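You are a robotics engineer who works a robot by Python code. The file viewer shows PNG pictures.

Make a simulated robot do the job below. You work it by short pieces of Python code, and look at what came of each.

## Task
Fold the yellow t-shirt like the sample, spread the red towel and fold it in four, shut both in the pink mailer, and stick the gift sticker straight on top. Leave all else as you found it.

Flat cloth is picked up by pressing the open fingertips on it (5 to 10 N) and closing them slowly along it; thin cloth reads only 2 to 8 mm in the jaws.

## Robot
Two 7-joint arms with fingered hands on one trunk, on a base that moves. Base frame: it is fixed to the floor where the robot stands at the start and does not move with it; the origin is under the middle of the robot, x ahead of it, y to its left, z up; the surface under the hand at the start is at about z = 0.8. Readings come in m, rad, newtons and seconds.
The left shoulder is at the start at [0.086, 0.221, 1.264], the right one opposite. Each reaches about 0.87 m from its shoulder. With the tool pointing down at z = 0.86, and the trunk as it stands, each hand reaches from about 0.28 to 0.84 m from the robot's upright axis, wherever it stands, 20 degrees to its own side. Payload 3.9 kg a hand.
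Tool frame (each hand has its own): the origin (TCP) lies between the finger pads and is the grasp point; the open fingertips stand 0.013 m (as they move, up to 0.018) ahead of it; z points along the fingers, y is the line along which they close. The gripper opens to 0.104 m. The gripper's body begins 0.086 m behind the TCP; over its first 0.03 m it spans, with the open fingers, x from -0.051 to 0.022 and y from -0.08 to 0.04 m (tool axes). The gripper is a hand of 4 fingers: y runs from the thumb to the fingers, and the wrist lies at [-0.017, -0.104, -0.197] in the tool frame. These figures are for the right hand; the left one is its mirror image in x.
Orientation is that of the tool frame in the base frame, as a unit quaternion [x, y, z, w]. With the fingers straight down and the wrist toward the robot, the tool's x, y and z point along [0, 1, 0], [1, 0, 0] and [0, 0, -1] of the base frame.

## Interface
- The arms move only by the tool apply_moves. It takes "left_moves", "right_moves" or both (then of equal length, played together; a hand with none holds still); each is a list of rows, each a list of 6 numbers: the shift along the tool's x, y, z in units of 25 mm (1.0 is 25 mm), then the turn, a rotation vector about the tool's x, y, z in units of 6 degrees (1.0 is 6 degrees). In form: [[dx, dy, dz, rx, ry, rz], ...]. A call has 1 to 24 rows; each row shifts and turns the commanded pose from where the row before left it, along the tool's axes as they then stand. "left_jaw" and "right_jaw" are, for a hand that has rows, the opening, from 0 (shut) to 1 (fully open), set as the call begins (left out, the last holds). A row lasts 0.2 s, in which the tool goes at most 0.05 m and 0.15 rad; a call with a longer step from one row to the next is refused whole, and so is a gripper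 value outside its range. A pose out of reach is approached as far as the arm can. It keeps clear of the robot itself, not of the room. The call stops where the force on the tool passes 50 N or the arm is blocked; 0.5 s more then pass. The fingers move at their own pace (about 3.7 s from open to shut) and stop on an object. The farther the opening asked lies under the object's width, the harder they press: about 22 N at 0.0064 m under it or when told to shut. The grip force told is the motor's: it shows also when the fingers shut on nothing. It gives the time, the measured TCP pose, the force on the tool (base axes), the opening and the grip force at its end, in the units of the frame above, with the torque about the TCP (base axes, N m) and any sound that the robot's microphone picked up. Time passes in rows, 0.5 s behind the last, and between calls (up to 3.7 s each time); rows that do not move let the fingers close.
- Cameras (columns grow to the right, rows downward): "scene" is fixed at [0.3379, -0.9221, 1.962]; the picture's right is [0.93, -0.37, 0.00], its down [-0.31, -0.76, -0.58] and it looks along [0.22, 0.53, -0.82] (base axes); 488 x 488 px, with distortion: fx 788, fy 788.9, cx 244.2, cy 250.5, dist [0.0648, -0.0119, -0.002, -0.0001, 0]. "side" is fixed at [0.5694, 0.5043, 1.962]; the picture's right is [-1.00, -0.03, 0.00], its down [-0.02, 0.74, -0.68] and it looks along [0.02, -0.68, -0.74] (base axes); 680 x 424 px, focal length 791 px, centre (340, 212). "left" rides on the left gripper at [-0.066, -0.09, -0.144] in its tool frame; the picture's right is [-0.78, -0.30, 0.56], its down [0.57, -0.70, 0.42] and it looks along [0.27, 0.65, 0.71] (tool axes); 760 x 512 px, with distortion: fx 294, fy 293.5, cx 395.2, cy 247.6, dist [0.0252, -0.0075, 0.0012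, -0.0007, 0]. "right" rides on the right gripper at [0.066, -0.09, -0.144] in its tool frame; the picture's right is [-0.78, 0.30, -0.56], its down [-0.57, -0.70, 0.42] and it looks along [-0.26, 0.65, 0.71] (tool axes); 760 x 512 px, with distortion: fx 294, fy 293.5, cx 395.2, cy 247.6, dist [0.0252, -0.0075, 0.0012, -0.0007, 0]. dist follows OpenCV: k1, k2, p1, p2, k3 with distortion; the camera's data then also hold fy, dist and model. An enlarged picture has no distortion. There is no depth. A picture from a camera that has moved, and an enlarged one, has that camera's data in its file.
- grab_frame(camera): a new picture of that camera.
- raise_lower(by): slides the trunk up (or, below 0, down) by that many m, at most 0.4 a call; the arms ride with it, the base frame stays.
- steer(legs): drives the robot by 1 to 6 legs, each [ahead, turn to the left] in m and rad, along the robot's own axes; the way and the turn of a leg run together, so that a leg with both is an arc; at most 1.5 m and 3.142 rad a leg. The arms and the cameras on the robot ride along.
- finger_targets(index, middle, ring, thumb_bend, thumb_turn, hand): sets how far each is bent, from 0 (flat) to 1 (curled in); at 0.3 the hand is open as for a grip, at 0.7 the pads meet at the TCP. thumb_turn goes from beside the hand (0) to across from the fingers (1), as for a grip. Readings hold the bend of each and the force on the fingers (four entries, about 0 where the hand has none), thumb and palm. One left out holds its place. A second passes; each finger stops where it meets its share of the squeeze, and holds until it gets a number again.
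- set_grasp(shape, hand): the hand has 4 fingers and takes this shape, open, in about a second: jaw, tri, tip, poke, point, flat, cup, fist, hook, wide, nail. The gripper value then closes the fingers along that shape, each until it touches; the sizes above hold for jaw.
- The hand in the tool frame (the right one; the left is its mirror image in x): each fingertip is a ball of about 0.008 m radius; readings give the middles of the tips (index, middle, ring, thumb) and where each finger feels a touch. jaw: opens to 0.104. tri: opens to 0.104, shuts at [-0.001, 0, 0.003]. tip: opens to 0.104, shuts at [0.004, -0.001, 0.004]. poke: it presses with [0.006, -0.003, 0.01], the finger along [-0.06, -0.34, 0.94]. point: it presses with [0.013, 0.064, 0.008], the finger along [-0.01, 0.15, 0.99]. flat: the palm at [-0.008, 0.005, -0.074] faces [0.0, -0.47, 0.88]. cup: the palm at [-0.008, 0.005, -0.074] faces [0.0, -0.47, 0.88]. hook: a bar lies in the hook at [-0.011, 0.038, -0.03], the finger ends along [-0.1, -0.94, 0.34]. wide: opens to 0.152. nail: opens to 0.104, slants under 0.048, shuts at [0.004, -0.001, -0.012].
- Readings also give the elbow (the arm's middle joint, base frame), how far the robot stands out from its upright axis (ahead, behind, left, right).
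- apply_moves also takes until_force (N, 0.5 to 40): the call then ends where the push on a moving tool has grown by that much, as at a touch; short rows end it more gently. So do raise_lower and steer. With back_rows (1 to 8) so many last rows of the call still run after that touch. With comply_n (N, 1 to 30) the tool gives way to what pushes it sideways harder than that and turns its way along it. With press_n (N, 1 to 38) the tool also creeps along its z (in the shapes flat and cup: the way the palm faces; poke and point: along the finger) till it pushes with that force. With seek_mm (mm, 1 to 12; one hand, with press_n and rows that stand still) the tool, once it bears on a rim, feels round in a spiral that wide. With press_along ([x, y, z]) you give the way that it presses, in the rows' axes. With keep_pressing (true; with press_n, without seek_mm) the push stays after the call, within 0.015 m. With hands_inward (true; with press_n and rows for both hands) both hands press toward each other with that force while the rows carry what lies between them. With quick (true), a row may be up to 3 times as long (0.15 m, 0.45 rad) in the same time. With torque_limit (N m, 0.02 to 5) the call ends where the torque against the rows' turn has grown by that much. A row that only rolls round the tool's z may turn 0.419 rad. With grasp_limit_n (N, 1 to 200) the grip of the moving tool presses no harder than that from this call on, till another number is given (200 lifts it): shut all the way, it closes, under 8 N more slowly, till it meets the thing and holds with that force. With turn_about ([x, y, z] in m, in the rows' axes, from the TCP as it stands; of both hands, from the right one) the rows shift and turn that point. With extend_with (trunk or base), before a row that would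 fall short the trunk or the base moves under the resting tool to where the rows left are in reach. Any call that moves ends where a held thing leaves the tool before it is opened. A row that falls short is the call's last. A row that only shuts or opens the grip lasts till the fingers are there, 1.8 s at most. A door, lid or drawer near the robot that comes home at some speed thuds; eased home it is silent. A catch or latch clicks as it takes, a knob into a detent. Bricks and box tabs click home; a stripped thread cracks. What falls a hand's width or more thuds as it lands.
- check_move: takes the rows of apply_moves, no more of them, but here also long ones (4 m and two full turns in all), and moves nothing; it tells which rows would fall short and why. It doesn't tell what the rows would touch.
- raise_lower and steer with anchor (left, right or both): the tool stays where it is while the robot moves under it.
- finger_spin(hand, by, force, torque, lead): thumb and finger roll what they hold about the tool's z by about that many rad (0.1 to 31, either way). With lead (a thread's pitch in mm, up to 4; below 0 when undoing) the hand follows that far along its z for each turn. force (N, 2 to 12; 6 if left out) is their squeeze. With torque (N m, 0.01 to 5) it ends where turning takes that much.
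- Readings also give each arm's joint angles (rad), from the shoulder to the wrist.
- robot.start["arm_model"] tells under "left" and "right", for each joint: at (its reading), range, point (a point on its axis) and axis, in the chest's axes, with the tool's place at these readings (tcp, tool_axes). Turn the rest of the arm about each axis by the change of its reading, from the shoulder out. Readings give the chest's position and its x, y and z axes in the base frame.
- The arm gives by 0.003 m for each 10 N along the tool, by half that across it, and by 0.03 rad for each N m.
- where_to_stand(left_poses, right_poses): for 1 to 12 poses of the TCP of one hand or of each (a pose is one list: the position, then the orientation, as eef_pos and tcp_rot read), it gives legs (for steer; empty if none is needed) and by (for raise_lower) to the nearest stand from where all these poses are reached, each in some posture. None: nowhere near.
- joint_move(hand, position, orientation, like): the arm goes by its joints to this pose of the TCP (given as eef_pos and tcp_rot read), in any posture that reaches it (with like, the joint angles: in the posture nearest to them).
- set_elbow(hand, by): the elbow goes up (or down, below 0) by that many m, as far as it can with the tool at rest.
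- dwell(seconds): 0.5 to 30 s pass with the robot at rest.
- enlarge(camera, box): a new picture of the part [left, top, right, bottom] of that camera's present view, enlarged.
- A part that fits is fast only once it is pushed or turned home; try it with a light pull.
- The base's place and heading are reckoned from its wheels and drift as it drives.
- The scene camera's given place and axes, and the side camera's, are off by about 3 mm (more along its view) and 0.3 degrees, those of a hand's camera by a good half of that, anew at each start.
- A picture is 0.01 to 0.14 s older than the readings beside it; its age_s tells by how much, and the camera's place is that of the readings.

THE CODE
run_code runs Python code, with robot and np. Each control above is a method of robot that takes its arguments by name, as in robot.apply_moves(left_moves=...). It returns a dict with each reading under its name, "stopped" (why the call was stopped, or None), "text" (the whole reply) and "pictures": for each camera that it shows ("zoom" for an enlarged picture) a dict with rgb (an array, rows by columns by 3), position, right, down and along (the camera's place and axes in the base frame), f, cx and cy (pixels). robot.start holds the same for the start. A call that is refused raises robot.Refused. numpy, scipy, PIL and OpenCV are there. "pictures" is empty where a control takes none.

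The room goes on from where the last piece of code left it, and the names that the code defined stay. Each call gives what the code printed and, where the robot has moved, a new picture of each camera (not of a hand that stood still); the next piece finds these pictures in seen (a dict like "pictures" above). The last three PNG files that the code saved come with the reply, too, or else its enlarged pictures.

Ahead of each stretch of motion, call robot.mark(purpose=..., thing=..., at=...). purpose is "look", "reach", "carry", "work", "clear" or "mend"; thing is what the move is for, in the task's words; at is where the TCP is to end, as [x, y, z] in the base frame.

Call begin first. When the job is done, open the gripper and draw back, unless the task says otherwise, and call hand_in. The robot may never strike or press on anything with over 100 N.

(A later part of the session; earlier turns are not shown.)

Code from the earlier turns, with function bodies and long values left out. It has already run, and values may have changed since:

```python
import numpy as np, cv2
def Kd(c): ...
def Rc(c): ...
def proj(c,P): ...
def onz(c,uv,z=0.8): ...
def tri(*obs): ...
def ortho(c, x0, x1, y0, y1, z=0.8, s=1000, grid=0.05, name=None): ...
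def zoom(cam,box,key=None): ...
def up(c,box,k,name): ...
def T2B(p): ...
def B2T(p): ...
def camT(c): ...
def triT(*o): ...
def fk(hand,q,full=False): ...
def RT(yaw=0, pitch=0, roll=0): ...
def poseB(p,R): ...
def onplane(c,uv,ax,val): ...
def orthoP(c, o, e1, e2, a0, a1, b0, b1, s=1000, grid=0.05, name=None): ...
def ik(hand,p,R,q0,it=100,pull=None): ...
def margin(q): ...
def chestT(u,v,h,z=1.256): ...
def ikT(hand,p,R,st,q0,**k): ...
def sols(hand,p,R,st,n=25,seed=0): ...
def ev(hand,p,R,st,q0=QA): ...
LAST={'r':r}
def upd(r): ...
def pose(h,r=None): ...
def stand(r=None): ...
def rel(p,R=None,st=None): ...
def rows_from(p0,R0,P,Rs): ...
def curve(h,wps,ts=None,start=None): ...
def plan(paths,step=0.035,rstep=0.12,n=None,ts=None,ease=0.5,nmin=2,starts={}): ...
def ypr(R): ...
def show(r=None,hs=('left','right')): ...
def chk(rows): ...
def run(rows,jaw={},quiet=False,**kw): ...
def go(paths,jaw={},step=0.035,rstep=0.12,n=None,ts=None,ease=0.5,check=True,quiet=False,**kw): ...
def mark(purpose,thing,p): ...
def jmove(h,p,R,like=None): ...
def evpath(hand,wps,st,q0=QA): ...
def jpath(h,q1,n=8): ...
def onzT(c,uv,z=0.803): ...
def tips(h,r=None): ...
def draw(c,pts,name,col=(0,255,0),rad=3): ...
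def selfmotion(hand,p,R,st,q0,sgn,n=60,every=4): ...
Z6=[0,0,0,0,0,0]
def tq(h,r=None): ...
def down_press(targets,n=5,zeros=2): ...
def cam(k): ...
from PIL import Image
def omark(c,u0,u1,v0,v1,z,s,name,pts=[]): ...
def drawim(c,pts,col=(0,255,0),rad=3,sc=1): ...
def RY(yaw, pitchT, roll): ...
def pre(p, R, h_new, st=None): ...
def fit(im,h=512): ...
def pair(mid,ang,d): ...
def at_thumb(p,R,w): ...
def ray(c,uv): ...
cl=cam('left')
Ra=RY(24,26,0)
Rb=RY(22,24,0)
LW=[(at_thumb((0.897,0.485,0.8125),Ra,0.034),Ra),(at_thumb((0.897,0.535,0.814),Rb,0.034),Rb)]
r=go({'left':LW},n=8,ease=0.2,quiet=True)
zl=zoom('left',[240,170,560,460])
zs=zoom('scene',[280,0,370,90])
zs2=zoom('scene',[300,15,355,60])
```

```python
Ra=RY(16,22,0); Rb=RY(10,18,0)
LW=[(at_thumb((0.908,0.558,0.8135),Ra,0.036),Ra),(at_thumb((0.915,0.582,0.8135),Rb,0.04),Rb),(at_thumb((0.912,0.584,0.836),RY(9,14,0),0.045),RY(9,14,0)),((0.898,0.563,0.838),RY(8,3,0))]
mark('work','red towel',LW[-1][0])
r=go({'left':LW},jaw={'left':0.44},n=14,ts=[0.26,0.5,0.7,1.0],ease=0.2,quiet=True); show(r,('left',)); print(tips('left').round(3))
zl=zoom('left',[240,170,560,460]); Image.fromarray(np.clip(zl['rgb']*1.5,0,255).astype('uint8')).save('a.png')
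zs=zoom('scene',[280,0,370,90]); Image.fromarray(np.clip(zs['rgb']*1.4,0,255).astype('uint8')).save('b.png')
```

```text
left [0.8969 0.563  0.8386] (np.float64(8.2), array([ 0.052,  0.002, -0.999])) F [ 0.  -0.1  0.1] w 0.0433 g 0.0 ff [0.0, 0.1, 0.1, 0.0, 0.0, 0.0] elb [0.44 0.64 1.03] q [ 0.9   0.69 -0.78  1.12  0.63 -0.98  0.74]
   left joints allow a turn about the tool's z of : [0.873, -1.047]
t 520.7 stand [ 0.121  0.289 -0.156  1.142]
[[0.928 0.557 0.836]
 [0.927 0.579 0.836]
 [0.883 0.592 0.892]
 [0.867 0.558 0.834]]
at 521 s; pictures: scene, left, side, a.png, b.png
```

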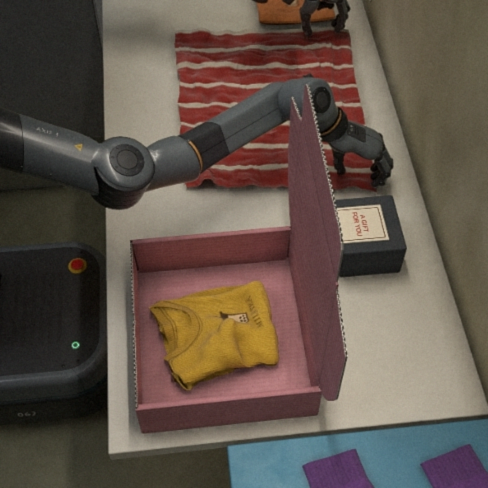

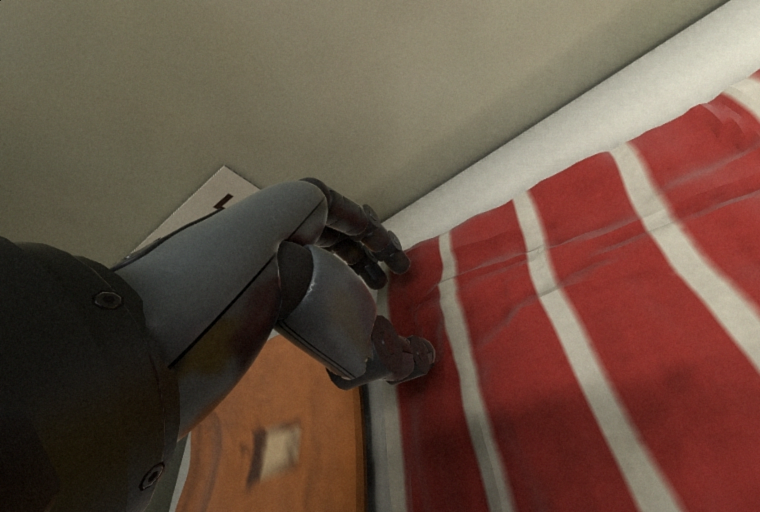

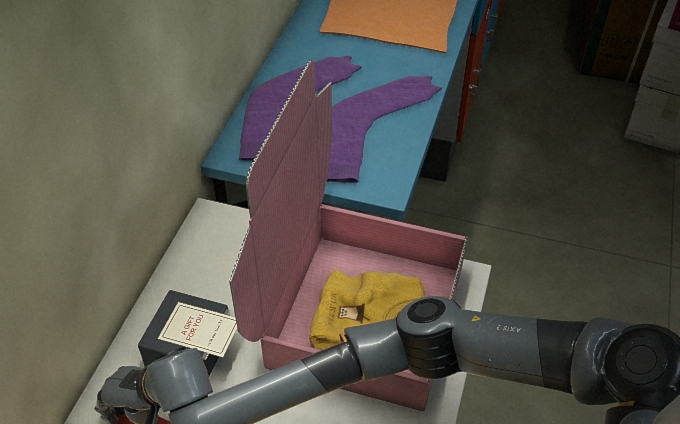

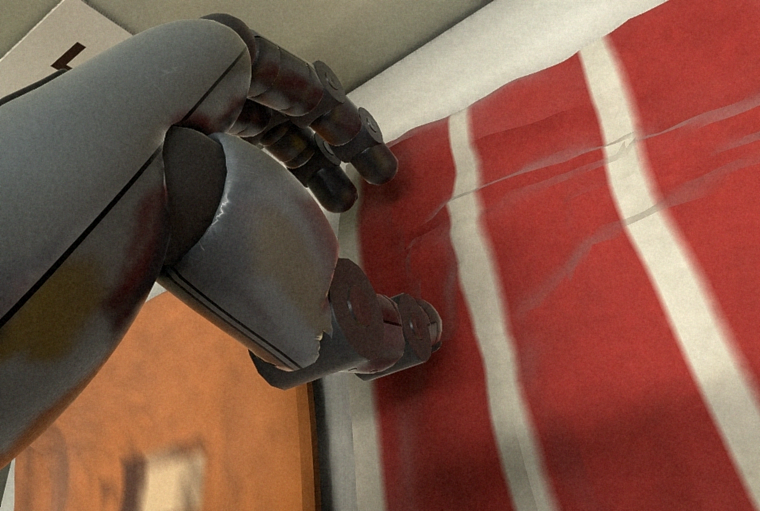

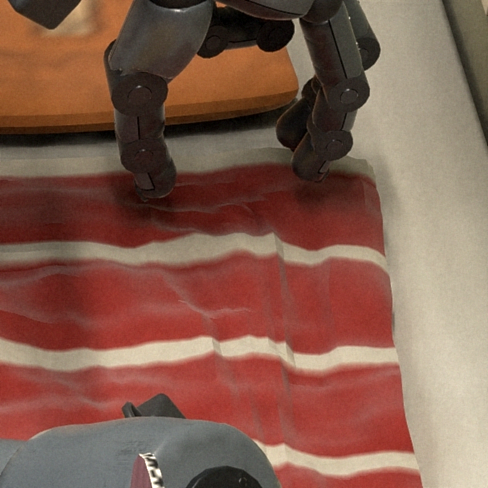

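```python
print('far edge scene',[onzT(zs,uv,0.804).round(3) for uv in [(372,160),(380,210),(388,265),(398,355),(418,462)]])
print('far edge left cam',[onzT(zl,uv,0.804).round(3) for uv in [(400,137),(458,111),(595,42)]])
print('side',[onzT(zl,uv,0.804).round(3) for uv in [(340,240),(352,420),(356,500)]],[onzT(zs,uv,0.804).round(3) for uv in [(5,160),(240,150)]])
z1=zoom('scene',[160,15,390,205]); 
omark(z1,0.50,1.0,0.08,0.66,0.804,1400,'a.png',list(tips('left'))+list(tips('right')))
```

```text
far edge scene [array([[0.961, 0.584, 0.804]]), array([[0.958, 0.553, 0.804]]), array([[0.955, 0.52 , 0.804]]), array([[0.949, 0.467, 0.804]]), array([[0.945, 0.406, 0.804]])]
far edge left cam [array([[0.964, 0.56 , 0.804]]), array([[0.961, 0.53 , 0.804]]), array([[0.957, 0.469, 0.804]])]
side [array([[0.928, 0.601, 0.804]]), array([[0.856, 0.606, 0.804]]), array([[0.832, 0.608, 0.804]])] [array([[0.811, 0.6  , 0.804]]), array([[0.908, 0.596, 0.804]])]
at 521 s; pictures: a.png
```

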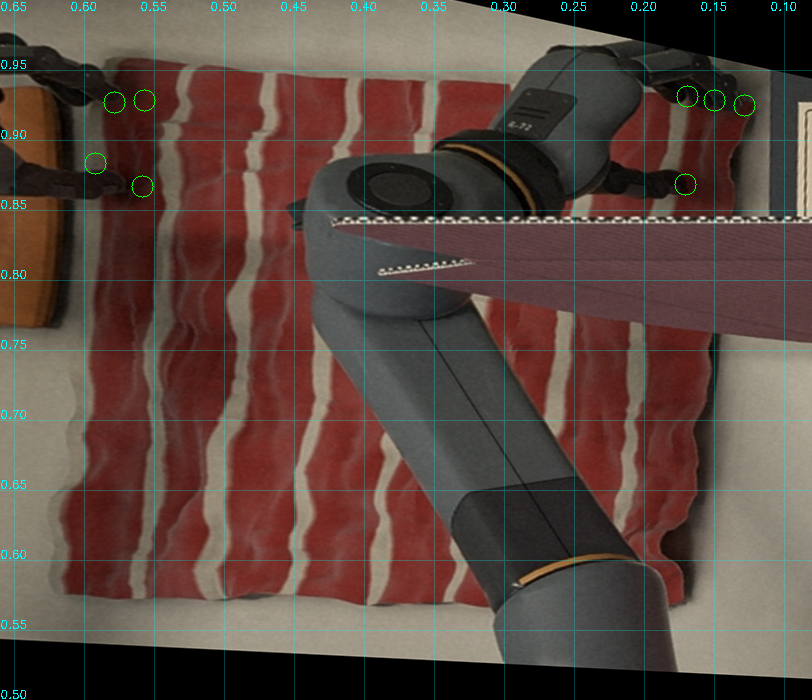

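```python
Rl=RY(-2,3,0); Rr=RY(-8,2,0)
mark('reach','red towel',(0.921,0.556,0.817))
r=go({'left':[((0.914,0.558,0.834),Rl),((0.9205,0.556,0.824),Rl)],'right':[((0.8995,0.166,0.823),Rr)]},n=4,quiet=True)
if r is not None:
    r=down_press({'left':((0.9205,0.556,0.8175),Rl),'right':((0.8995,0.166,0.8175),Rr)},n=6,zeros=3); show(r)
    fl=B2T(np.array(r['left_wrist_force']))[2]; fr=B2T(np.array(r['right_wrist_force']))[2]
    if min(fl,fr)>3:
        row=[0,-0.014/6/0.025,0,0,0,0]
        r=run({'left':[row]*6,'right':[row]*6},jaw={'left':0.14,'right':0.14},press_n=6,quiet=True); show(r); print(tips('left').round(3),tips('right').round(3))
    zl=zoom('left',[280,190,520,400]); zr=zoom('right',[280,210,520,420])
    Image.fromarray(np.clip(zl['rgb']*1.6,0,255).astype('uint8')).save('a.png'); Image.fromarray(np.clip(zr['rgb']*1.4,0,255).astype('uint8')).save('b.png')
```

```text
left [0.92   0.5556 0.8146] (np.float64(-2.2), array([ 0.055,  0.002, -0.998])) F [0.4 0.5 5.3] w 0.0435 g 0.1 ff [0.0, 0.1, 0.1, 0.0, 0.0, 0.0] elb [0.46 0.61 1.04] q [ 0.98  0.59 -0.81  0.87  0.8  -0.82  0.42]
right [0.8989 0.167  0.8127] (np.float64(-7.8), array([ 0.04 , -0.   , -0.999])) F [ 0.2 -0.4  6.1] w 0.0458 g 0.0 ff [0.0, 0.0, 0.0, 0.0, 0.1, 0.1] elb [0.47 0.02 1.04] q [ 1.07  0.43 -1.06  0.96  0.58 -0.98  1.02]
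   left_mean force : [0.38, 0.19, 5.11]
   right_mean force : [0.12, -0.3, 3.88]
   left joints allow a turn about the tool's z of : [0.349, -0.873]
   right joints allow a turn about the tool's z of : [0.698, -0.873]
t 523.3 stand [ 0.121  0.289 -0.156  1.142]
left [0.9077 0.5557 0.812 ] (np.float64(-2.2), array([ 0.064,  0.   , -0.998])) F [ 0.4 -0.2  5.9] w 0.0093 g 2.9 ff [0.0, 0.0, 0.1, 0.0, 0.0, 0.1] elb [0.45 0.63 1.03] q [ 0.92  0.64 -0.79  0.98  0.76 -0.83  0.48]
right [0.8858 0.1677 0.8105] (np.float64(-7.8), array([ 0.047, -0.001, -0.999])) F [ 1.4 -0.2  5.6] w 0.0093 g 2.6 ff [0.0, 0.1, 0.1, 0.1, 0.0, 0.1] elb [0.46 0.   1.03] q [ 1.03  0.47 -1.05  1.06  0.54 -1.01  1.06]
   left joints allow a turn about the tool's z of : [0.524, -1.047]
   right joints allow a turn about the tool's z of : [0.698, -1.047]
t 525.0 stand [ 0.121  0.289 -0.156  1.142]
[[0.915 0.549 0.81 ]
 [0.918 0.566 0.811]
 [0.899 0.586 0.875]
 [0.902 0.554 0.811]] [[0.895 0.174 0.808]
 [0.896 0.156 0.808]
 [0.889 0.137 0.81 ]
 [0.877 0.17  0.809]]
at 525 s; pictures: scene, right, left, side, a.png, b.png
```

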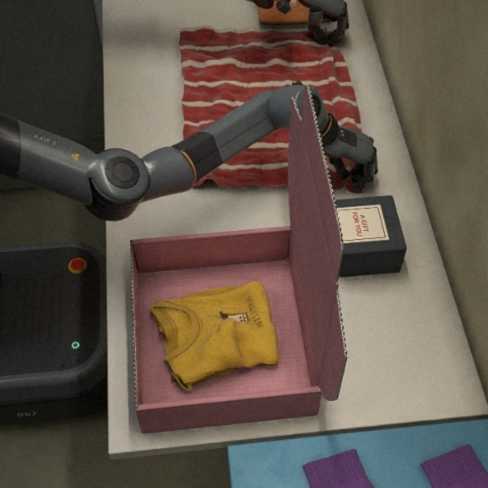

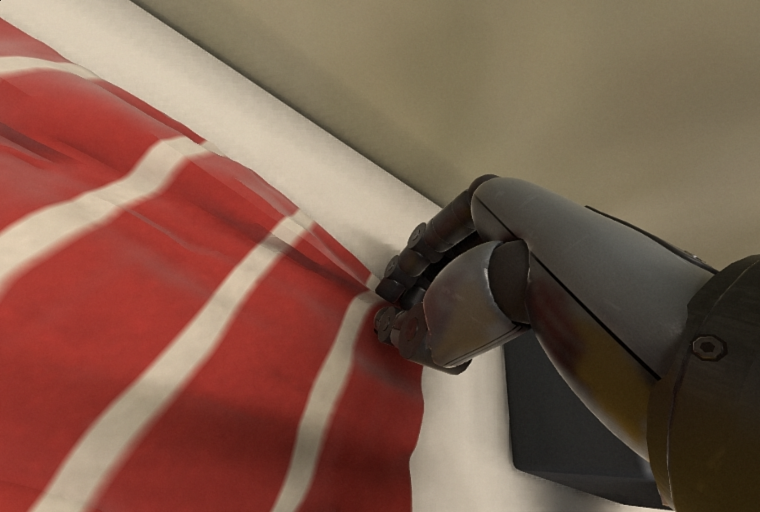

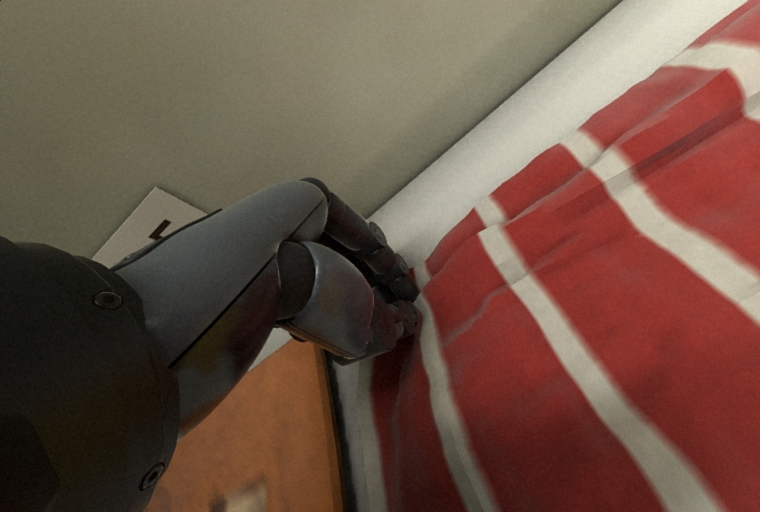

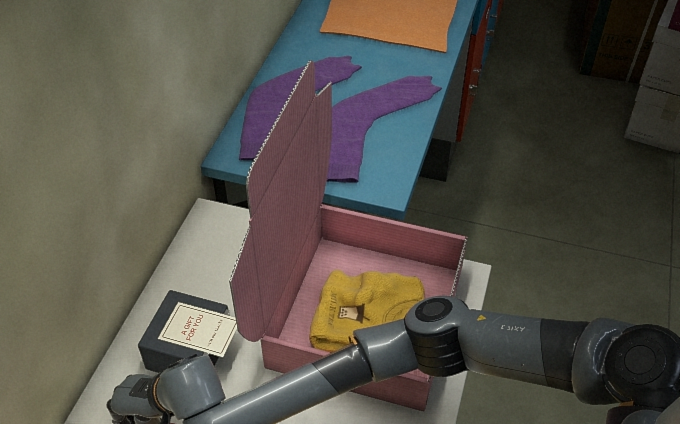

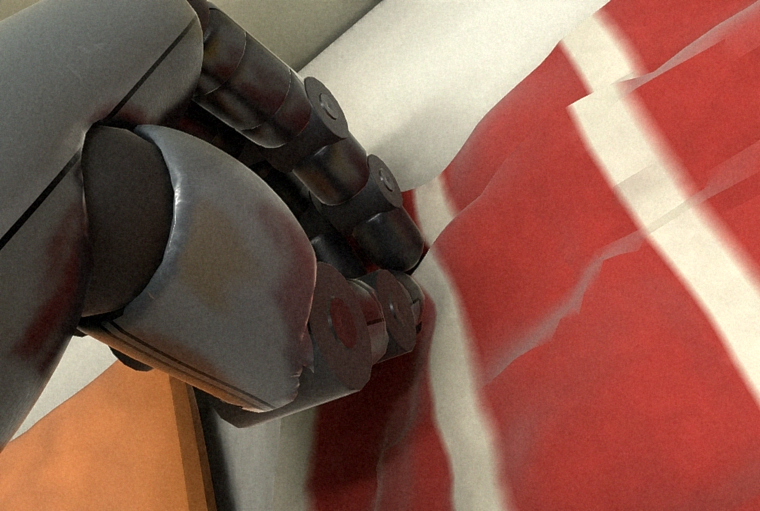

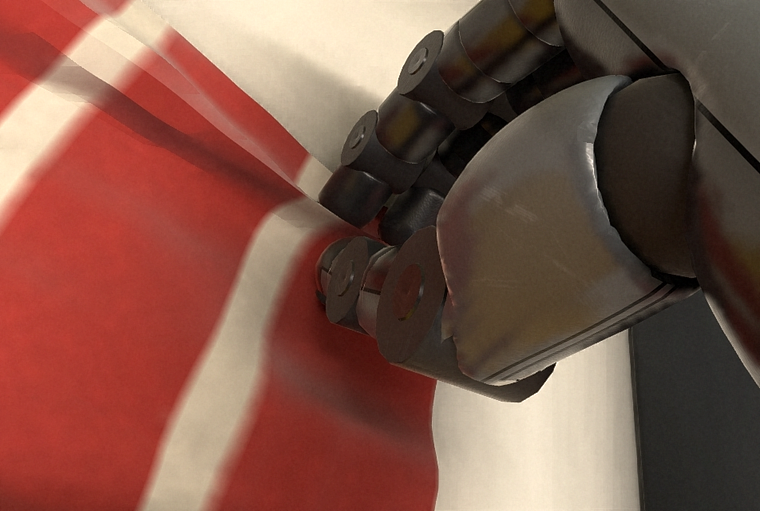

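```python
pL,RL=pose('left'); pR,RR=pose('right')
LW=[((0.905,0.557,0.84),RY(-2,4,0)),((0.875,0.56,0.872),RY(-2,8,0))]
RW=[((0.883,0.170,0.84),RY(-7,4,0)),((0.855,0.173,0.872),RY(-6,8,0))]
mark('work','red towel',LW[-1][0])
rows=plan({'left':LW,'right':RW},n=6); rows={h:[Z6]*2+v for h,v in rows.items()}
r=run(rows,jaw={'left':0.0,'right':0.0})
zl=zoom('left',[280,190,520,400]); zr=zoom('right',[280,210,520,420])
Image.fromarray(np.clip(zl['rgb']*1.6,0,255).astype('uint8')).save('a.png'); Image.fromarray(np.clip(zr['rgb']*1.4,0,255).astype('uint8')).save('b.png')
z1=zoom('scene',[160,15,390,205]); 
omark(z1,0.50,1.0,0.08,0.66,0.804,1400,'c.png',list(tips('left'))+list(tips('right')))
```

```text
left [0.8749 0.5604 0.8681] (np.float64(-1.9), array([ 0.128, -0.004, -0.992])) F [ 0.4 -0.1  0.2] w 0.0019 g 22.2 ff [0.1, 0.0, 0.0, 0.1, 0.0, 0.1] elb [0.41 0.68 1.02] q [ 0.78  0.81 -0.7   1.38  0.67 -0.95  0.61]
right [0.8555 0.1727 0.8687] (np.float64(-6.0), array([ 0.132, -0.002, -0.991])) F [ 0.5 -0.3  0.2] w 0.0023 g 22.3 ff [0.0, 0.1, 0.1, 0.0, 0.0, 0.0] elb [ 0.45 -0.04  1.03] q [ 0.95  0.63 -0.98  1.43  0.44 -1.14  1.13]
   left joints allow a turn about the tool's z of : [1.047, -1.571]
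   right joints allow a turn about the tool's z of : [1.396, -1.571]
t 527.7 stand [ 0.121  0.289 -0.156  1.142]
at 528 s; pictures: scene, right, left, side, a.png, b.png, c.png
```

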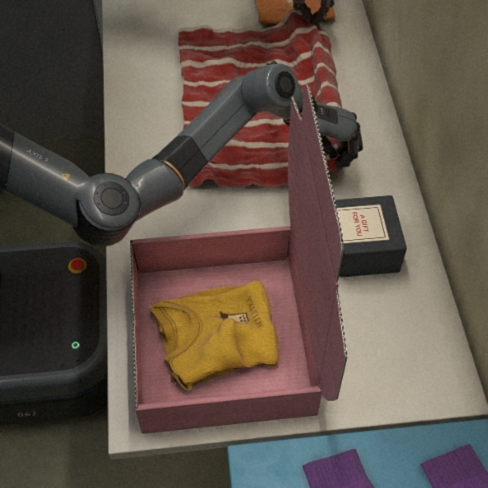

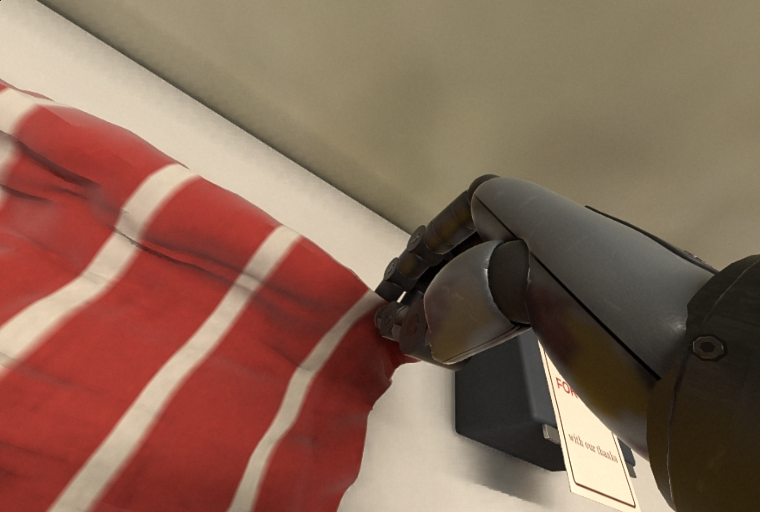

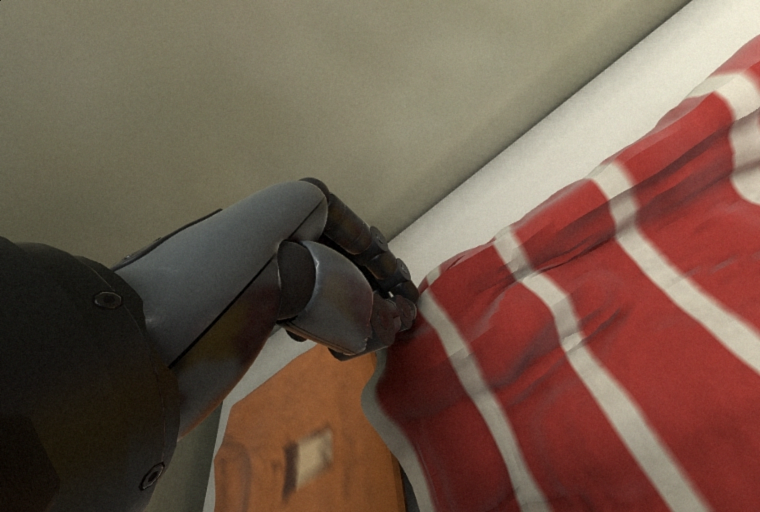

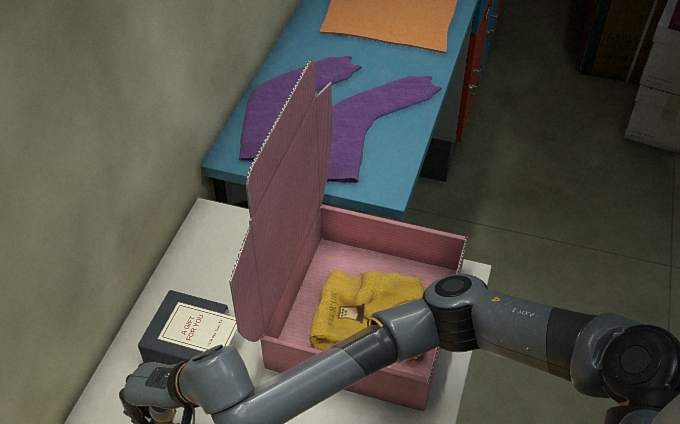

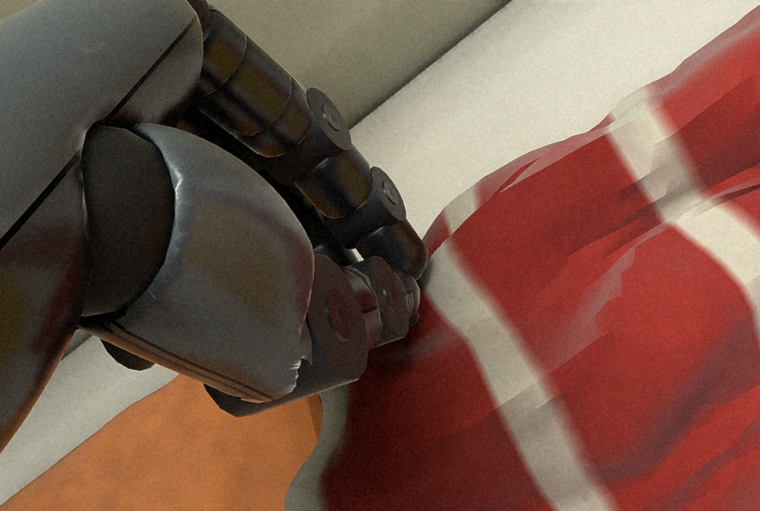

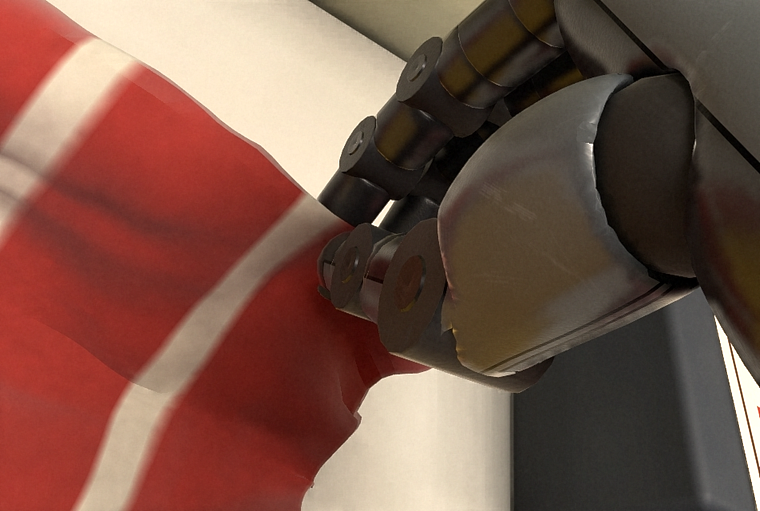

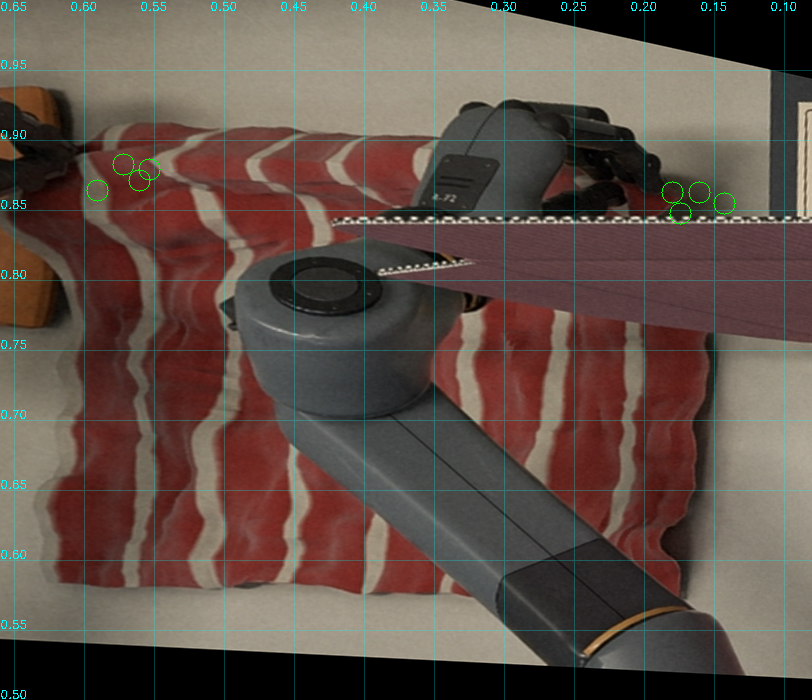

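```python
show()
LW=[((0.80,0.569,0.895),RY(-3,16,0)),((0.72,0.579,0.89),RY(-5,26,0)),((0.66,0.587,0.865),RY(-6,34,0)),((0.632,0.590,0.845),RY(-6,36,0))]
RW=[((0.783,0.181,0.895),RY(-3,16,0)),((0.705,0.191,0.89),RY(0,26,0)),((0.646,0.199,0.865),RY(2,34,0)),((0.618,0.202,0.845),RY(2,36,0))]
rows=plan({'left':LW,'right':RW},step=0.026,ts=[0.3,0.6,0.86,1.0]); print(len(rows['left'])); t=chk(rows); print(t)
evpath('left',LW,stand(),np.array(LAST['r']['left_joint angles'])); evpath('right',RW,stand(),np.array(LAST['r']['right_joint angles']))
if 'short' not in t:
    mark('work','red towel',LW[-1][0])
    r=run(rows)
    z1=zoom('scene',[140,10,360,210]); Image.fromarray(z1['rgb']).save('a.png')
    omark(z1,0.48,0.92,0.08,0.70,0.806,1300,'b.png',list(tips('left'))+list(tips('right')))
```

```text
left [0.8749 0.5604 0.8681] (np.float64(-1.9), array([ 0.128, -0.004, -0.992])) F [ 0.4 -0.1  0.2] w 0.0019 g 22.2 ff [0.1, 0.0, 0.0, 0.1, 0.0, 0.1] elb [0.41 0.68 1.02] q [ 0.78  0.81 -0.7   1.38  0.67 -0.95  0.61]
right [0.8555 0.1727 0.8687] (np.float64(-6.0), array([ 0.132, -0.002, -0.991])) F [ 0.5 -0.3  0.2] w 0.0023 g 22.3 ff [0.0, 0.1, 0.1, 0.0, 0.0, 0.0] elb [ 0.45 -0.04  1.03] q [ 0.95  0.63 -0.98  1.43  0.44 -1.14  1.13]
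   left joints allow a turn about the tool's z of : [1.047, -1.571]
   right joints allow a turn about the tool's z of : [1.396, -1.571]
t 527.7 stand [ 0.121  0.289 -0.156  1.142]
14
every row is in reach
   left [0.8   0.569 0.895] e0.000 m0.70 j4 axis0.50 elb[0.33 0.74 1.02] q[ 0.5  1.  -0.6  1.8  0.5 -0.9  0.8]
   left [0.72  0.579 0.89 ] e0.000 m0.42 j4 axis0.48 elb[0.23 0.77 1.01] q[ 0.1  1.1 -0.4  2.1  0.1 -0.7  1. ]
   left [0.66  0.587 0.865] e0.000 m0.36 j4 axis0.43 elb[0.14 0.74 0.97] q[-0.3  1.  -0.3  2.2 -0.3 -0.5  1.1]
   left [0.632 0.59  0.845] e0.000 m0.36 j4 axis0.41 elb[0.1  0.72 0.95] q[-0.4  0.8 -0.2  2.2 -0.4 -0.4  1.1]
   right [0.783 0.181 0.895] e0.000 m0.70 j4 axis0.45 elb[ 0.39 -0.07  0.97] q[ 0.7  0.7 -0.8  1.8  0.1 -1.3  1.1]
   right [0.705 0.191 0.89 ] e0.000 m0.45 j4 axis0.36 elb[ 0.29 -0.04  0.89] q[ 0.3  0.5 -0.7  2.1 -0.3 -1.2  0.9]
   right [0.646 0.199 0.865] e0.000 m0.38 j4 axis0.30 elb[ 0.21 -0.04  0.87] q[-0.   0.5 -0.7  2.1 -0.7 -1.   1. ]
   right [0.618 0.202 0.845] e0.000 m0.38 j4 axis0.28 elb[ 0.17 -0.05  0.88] q[-0.1  0.5 -0.8  2.1 -0.8 -0.9  1.2]
left [0.6324 0.5906 0.844 ] (np.float64(-7.5), array([ 0.587,  0.002, -0.81 ])) F [ 0.6 -0.   0.7] w 0.0019 g 22.0 ff [0.0, 0.1, 0.0, 0.1, 0.1, 0.0] elb [0.1  0.71 0.95] q [-0.45  0.78 -0.2   2.17 -0.39 -0.4   1.  ]
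right [0.6179 0.2025 0.8447] (np.float64(2.4), array([ 0.585, -0.001, -0.811])) F [-0.1 -0.5  0.9] w 0.0023 g 22.6 ff [0.0, 0.0, 0.0, 0.1, 0.0, 0.0] elb [ 0.3  -0.14  0.96] q [ 0.37  0.91 -1.23  2.18 -0.68 -1.25  1.63]
   left joints allow a turn about the tool's z of : [5.061, -1.222]
   right joints allow a turn about the tool's z of : [1.745, -2.094]
t 531.1 stand [ 0.121  0.289 -0.156  1.142]
at 531 s; pictures: scene, right, left, side, a.png, b.png
```

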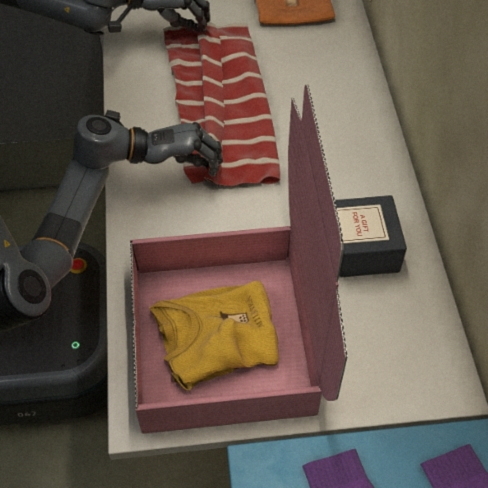

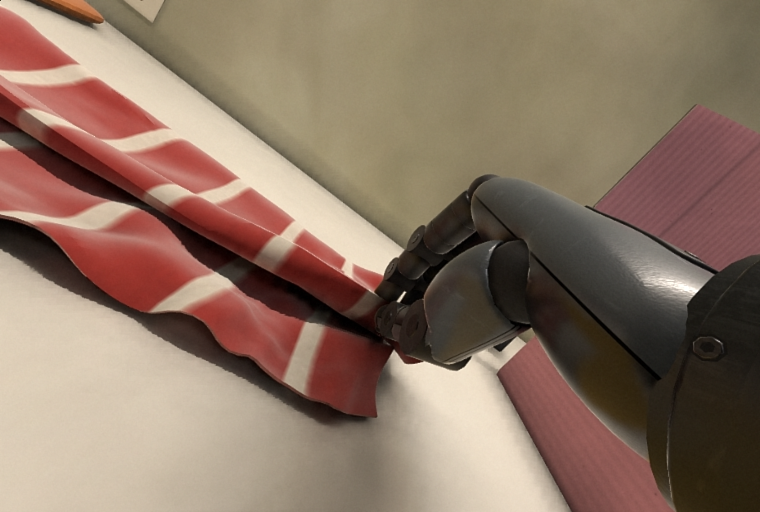

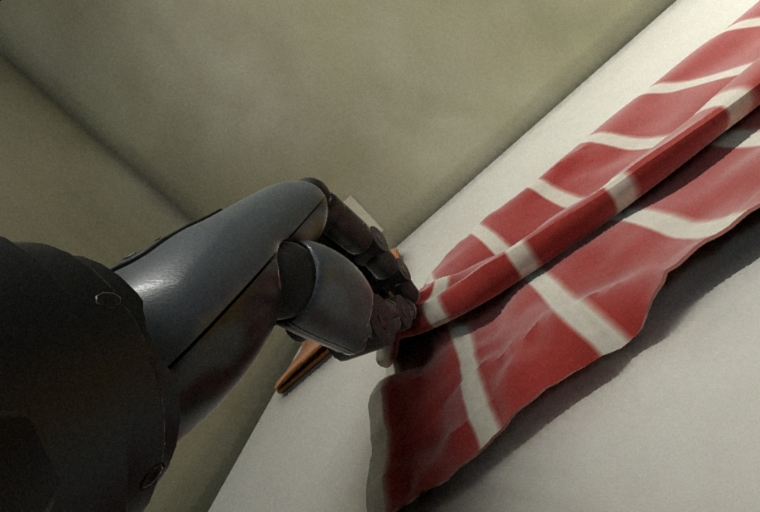

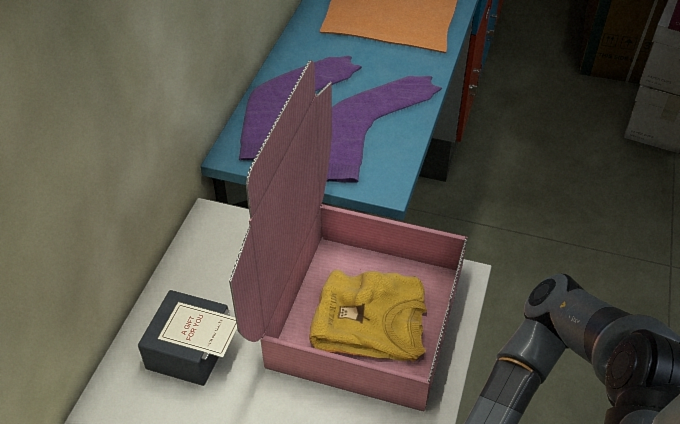

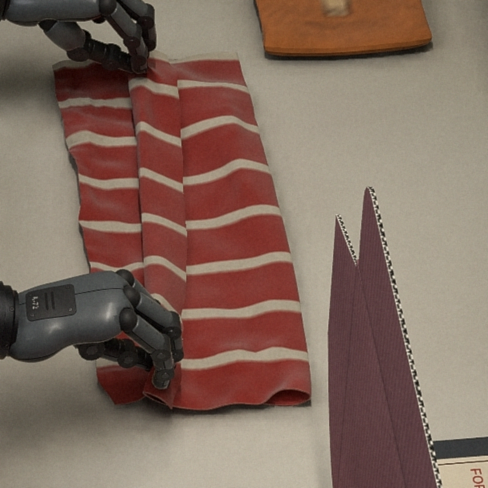

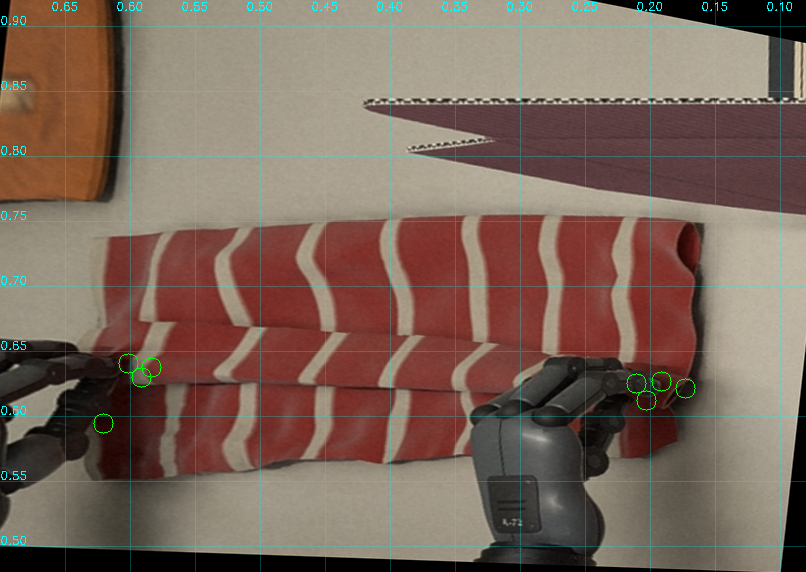

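```python
LW=[((0.620,0.590,0.858),RY(-6,38,0)),((0.604,0.589,0.852),RY(-6,40,0))]
RW=[((0.612,0.2025,0.856),RY(2,38,0)),((0.604,0.2015,0.851),RY(2,40,0))]
mark('work','red towel',LW[-1][0])
r=go({'left':LW,'right':RW},n=4)
z1=zoom('scene',[140,10,360,210]); Image.fromarray(z1['rgb']).save('a.png')
omark(z1,0.48,0.82,0.10,0.70,0.808,1300,'b.png',list(tips('left'))+list(tips('right')))
```

```text
left [0.6035 0.5889 0.8523] (np.float64(-8.0), array([ 0.642,  0.003, -0.766])) F [0.7 0.1 0.3] w 0.0019 g 22.0 ff [0.1, 0.1, 0.0, 0.0, 0.1, 0.1] elb [0.06 0.68 0.94] q [-0.58  0.66 -0.14  2.21 -0.52 -0.28  1.  ]
right [0.6037 0.202  0.8514] (np.float64(2.7), array([ 0.646, -0.001, -0.763])) F [ 0.1 -0.6  1.1] w 0.0023 g 22.1 ff [0.1, 0.0, 0.0, 0.1, 0.0, 0.1] elb [ 0.29 -0.14  0.96] q [ 0.34  0.92 -1.25  2.19 -0.81 -1.27  1.68]
   left joints allow a turn about the tool's z of : [4.887, -0.873]
   right joints allow a turn about the tool's z of : [1.92, -2.269]
t 532.5 stand [ 0.121  0.289 -0.156  1.142]
at 533 s; pictures: scene, right, left, side, a.png, b.png
```

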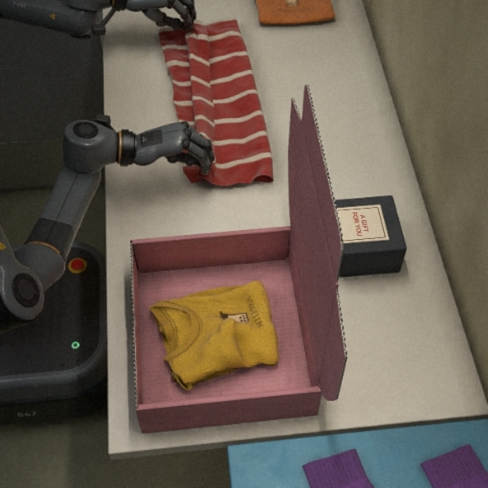

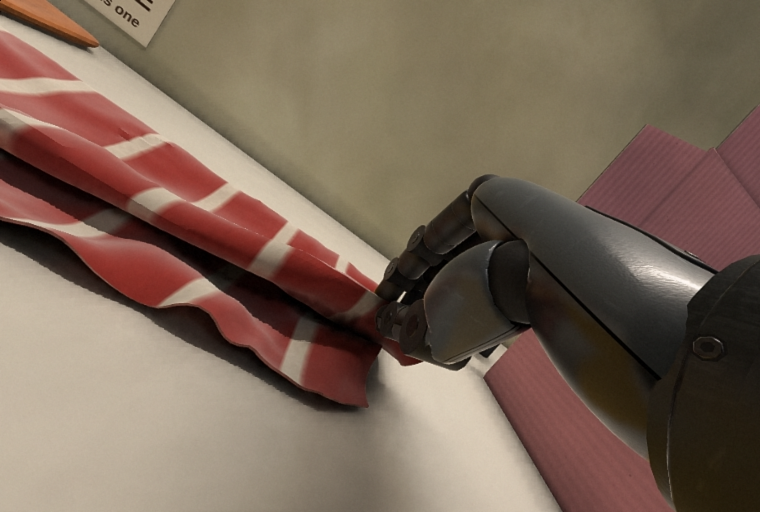

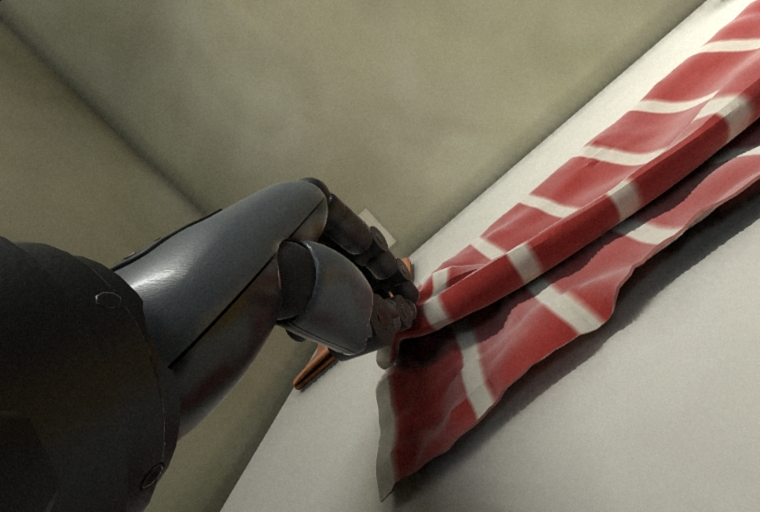

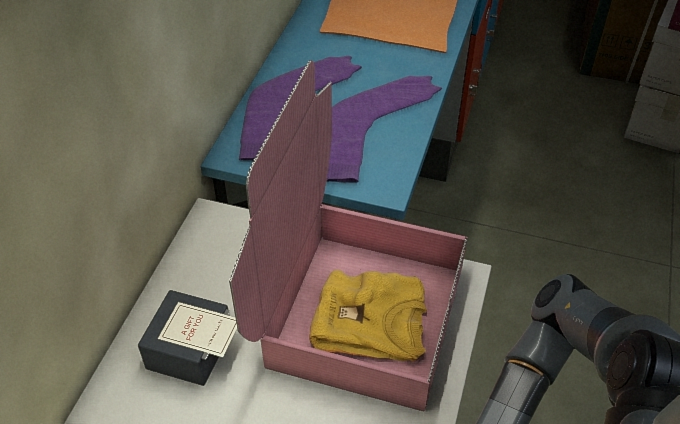

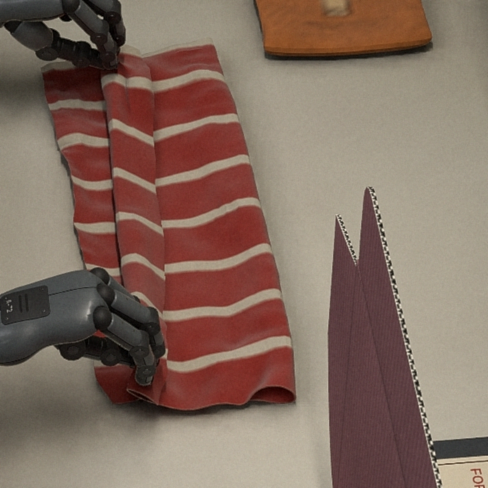

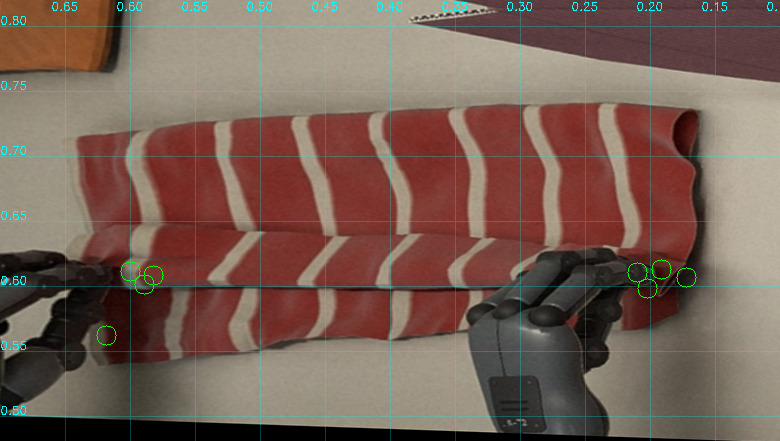

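```python
LW=[((0.604,0.589,0.856),RY(-6,40,0)),((0.58,0.588,0.872),RY(-6,37,0)),((0.555,0.585,0.905),RY(-8,26,0))]
RW=[((0.604,0.2015,0.855),RY(2,40,0)),((0.58,0.2015,0.872),RY(2,37,0)),((0.558,0.20,0.905),RY(6,26,0))]
mark('clear','red towel',LW[-1][0])
r=go({'left':LW,'right':RW},jaw={'left':0.5,'right':0.5},n=12,ts=[0.42,0.68,1.0],ease=0.15)
z1=zoom('scene',[120,10,340,210]); Image.fromarray(z1['rgb']).save('a.png')
omark(z1,0.48,0.82,0.10,0.70,0.808,1300,'b.png',list(tips('left'))+list(tips('right')))
```

```text
left [0.556  0.5855 0.9045] (np.float64(-8.9), array([ 0.444, -0.001, -0.896])) F [0.6 0.1 0.4] w 0.0515 g 0.0 ff [0.0, 0.0, 0.0, 0.0, 0.1, 0.0] elb [0.08 0.78 1.1 ] q [-0.87  1.28  0.12  2.51 -0.24 -0.53  1.31]
right [0.5588 0.1989 0.9051] (np.float64(6.6), array([ 0.437,  0.009, -0.899])) F [ 0.5 -0.5  0.5] w 0.0521 g 0.0 ff [0.0, 0.0, 0.0, 0.0, 0.1, 0.0] elb [ 0.23 -0.12  0.92] q [ 0.07  0.76 -0.93  2.51 -0.48 -1.35  1.08]
   left joints allow a turn about the tool's z of : [0.524, -0.175]
   right joints allow a turn about the tool's z of : [1.396, 0.0]
t 536.4 stand [ 0.121  0.289 -0.156  1.142]
at 536 s; pictures: scene, right, left, side, a.png, b.png
```

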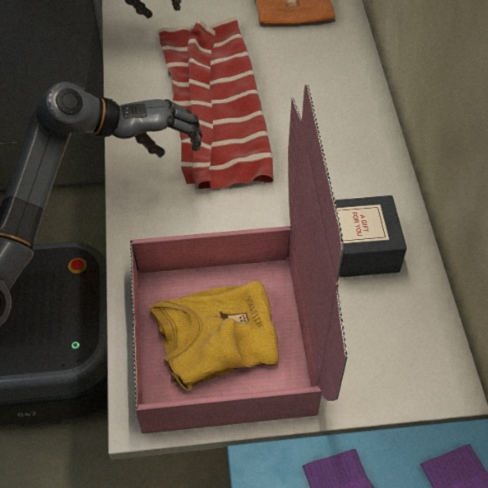

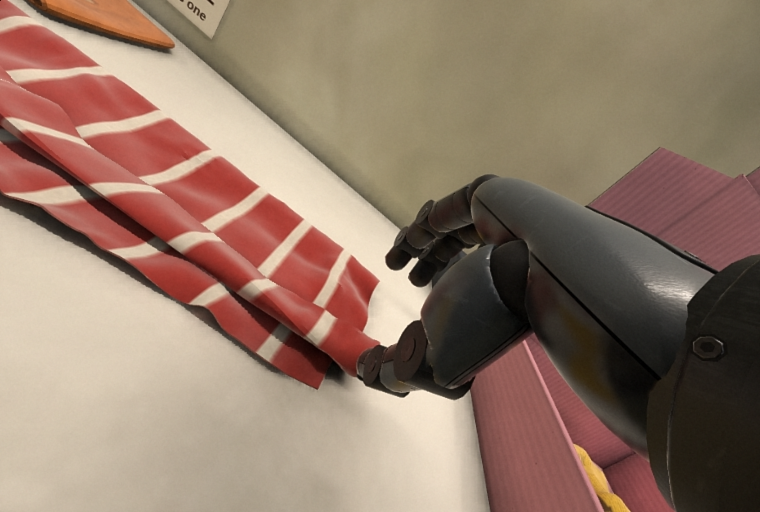

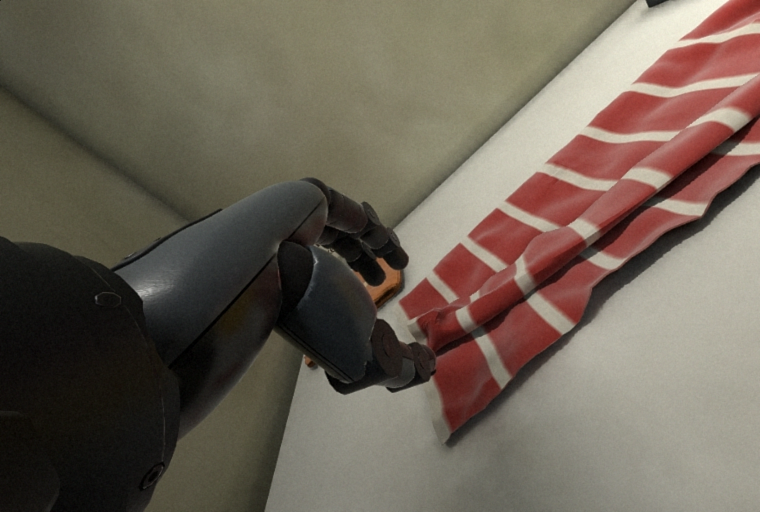

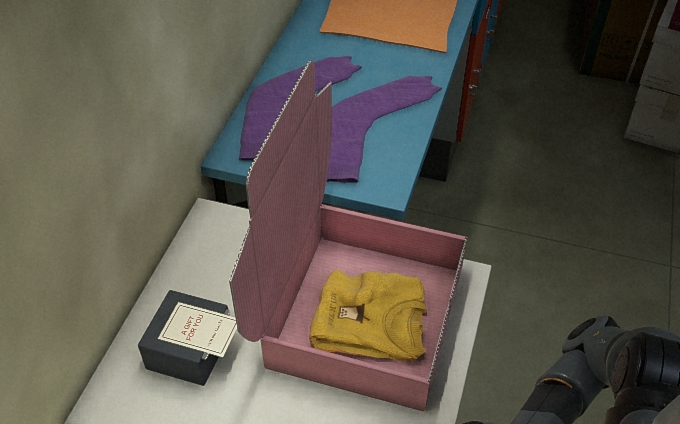

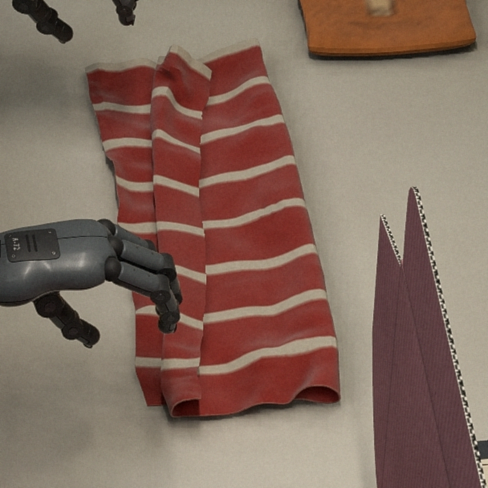

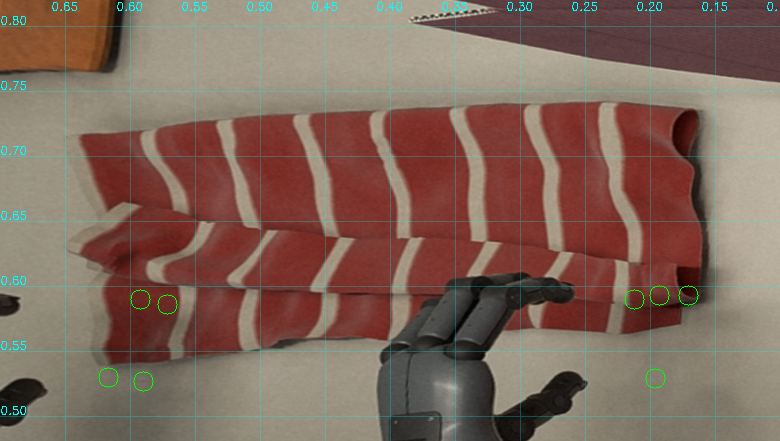

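```python
Rl=RY(-6,0,0); Rr=RY(0,0,0)
pl=np.array([0.681,0.548,0.819]); pr=np.array([0.657,0.245,0.819])
mark('mend','red towel',pl)
r=go({'left':[((0.635,0.565,0.895),RY(-7,12,0)),(pl+[0,0,0.035],Rl),(pl+[0,0,0.009],Rl)],'right':[((0.62,0.225,0.895),RY(3,12,0)),(pr+[0,0,0.035],Rr),(pr+[0,0,0.009],Rr)]},jaw={'left':0.12,'right':0.12},n=11,quiet=True)
if r is not None:
    r=down_press({'left':(pl,Rl),'right':(pr,Rr)},n=4,zeros=2); show(r)
    zl=zoom('left',[280,190,520,400]); zr=zoom('right',[280,210,520,420])
    Image.fromarray(np.clip(zl['rgb']*1.6,0,255).astype('uint8')).save('a.png'); Image.fromarray(np.clip(zr['rgb']*1.4,0,255).astype('uint8')).save('b.png')
```

```text
left [0.6808 0.5477 0.815 ] (np.float64(-6.2), array([ 0.   , -0.006, -1.   ])) F [0.1 0.  3. ] w 0.011 g 0.1 ff [0.0, 0.0, 0.0, 0.1, 0.1, 0.0] elb [0.29 0.78 1.06] q [ 0.4   1.27 -0.78  2.08  0.63 -0.93  0.96]
right [0.6569 0.2459 0.8134] (np.float64(0.1), array([ 0.   , -0.003, -1.   ])) F [-0.  -0.3  1.4] w 0.012 g 0.0 ff [0.0, 0.0, 0.1, 0.1, 0.0, 0.1] elb [ 0.33 -0.02  0.9 ] q [ 0.42  0.41 -0.82  1.95  0.06 -1.53  0.98]
   left_mean force : [0.33, -0.2, 0.64]
   right_mean force : [0.03, -0.17, 0.55]
   left joints allow a turn about the tool's z of : [3.665, -2.094]
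   right joints allow a turn about the tool's z of : [0.873, -4.189]
t 540.1 stand [ 0.121  0.289 -0.156  1.142]
at 540 s; pictures: scene, right, left, side, a.png, b.png
```

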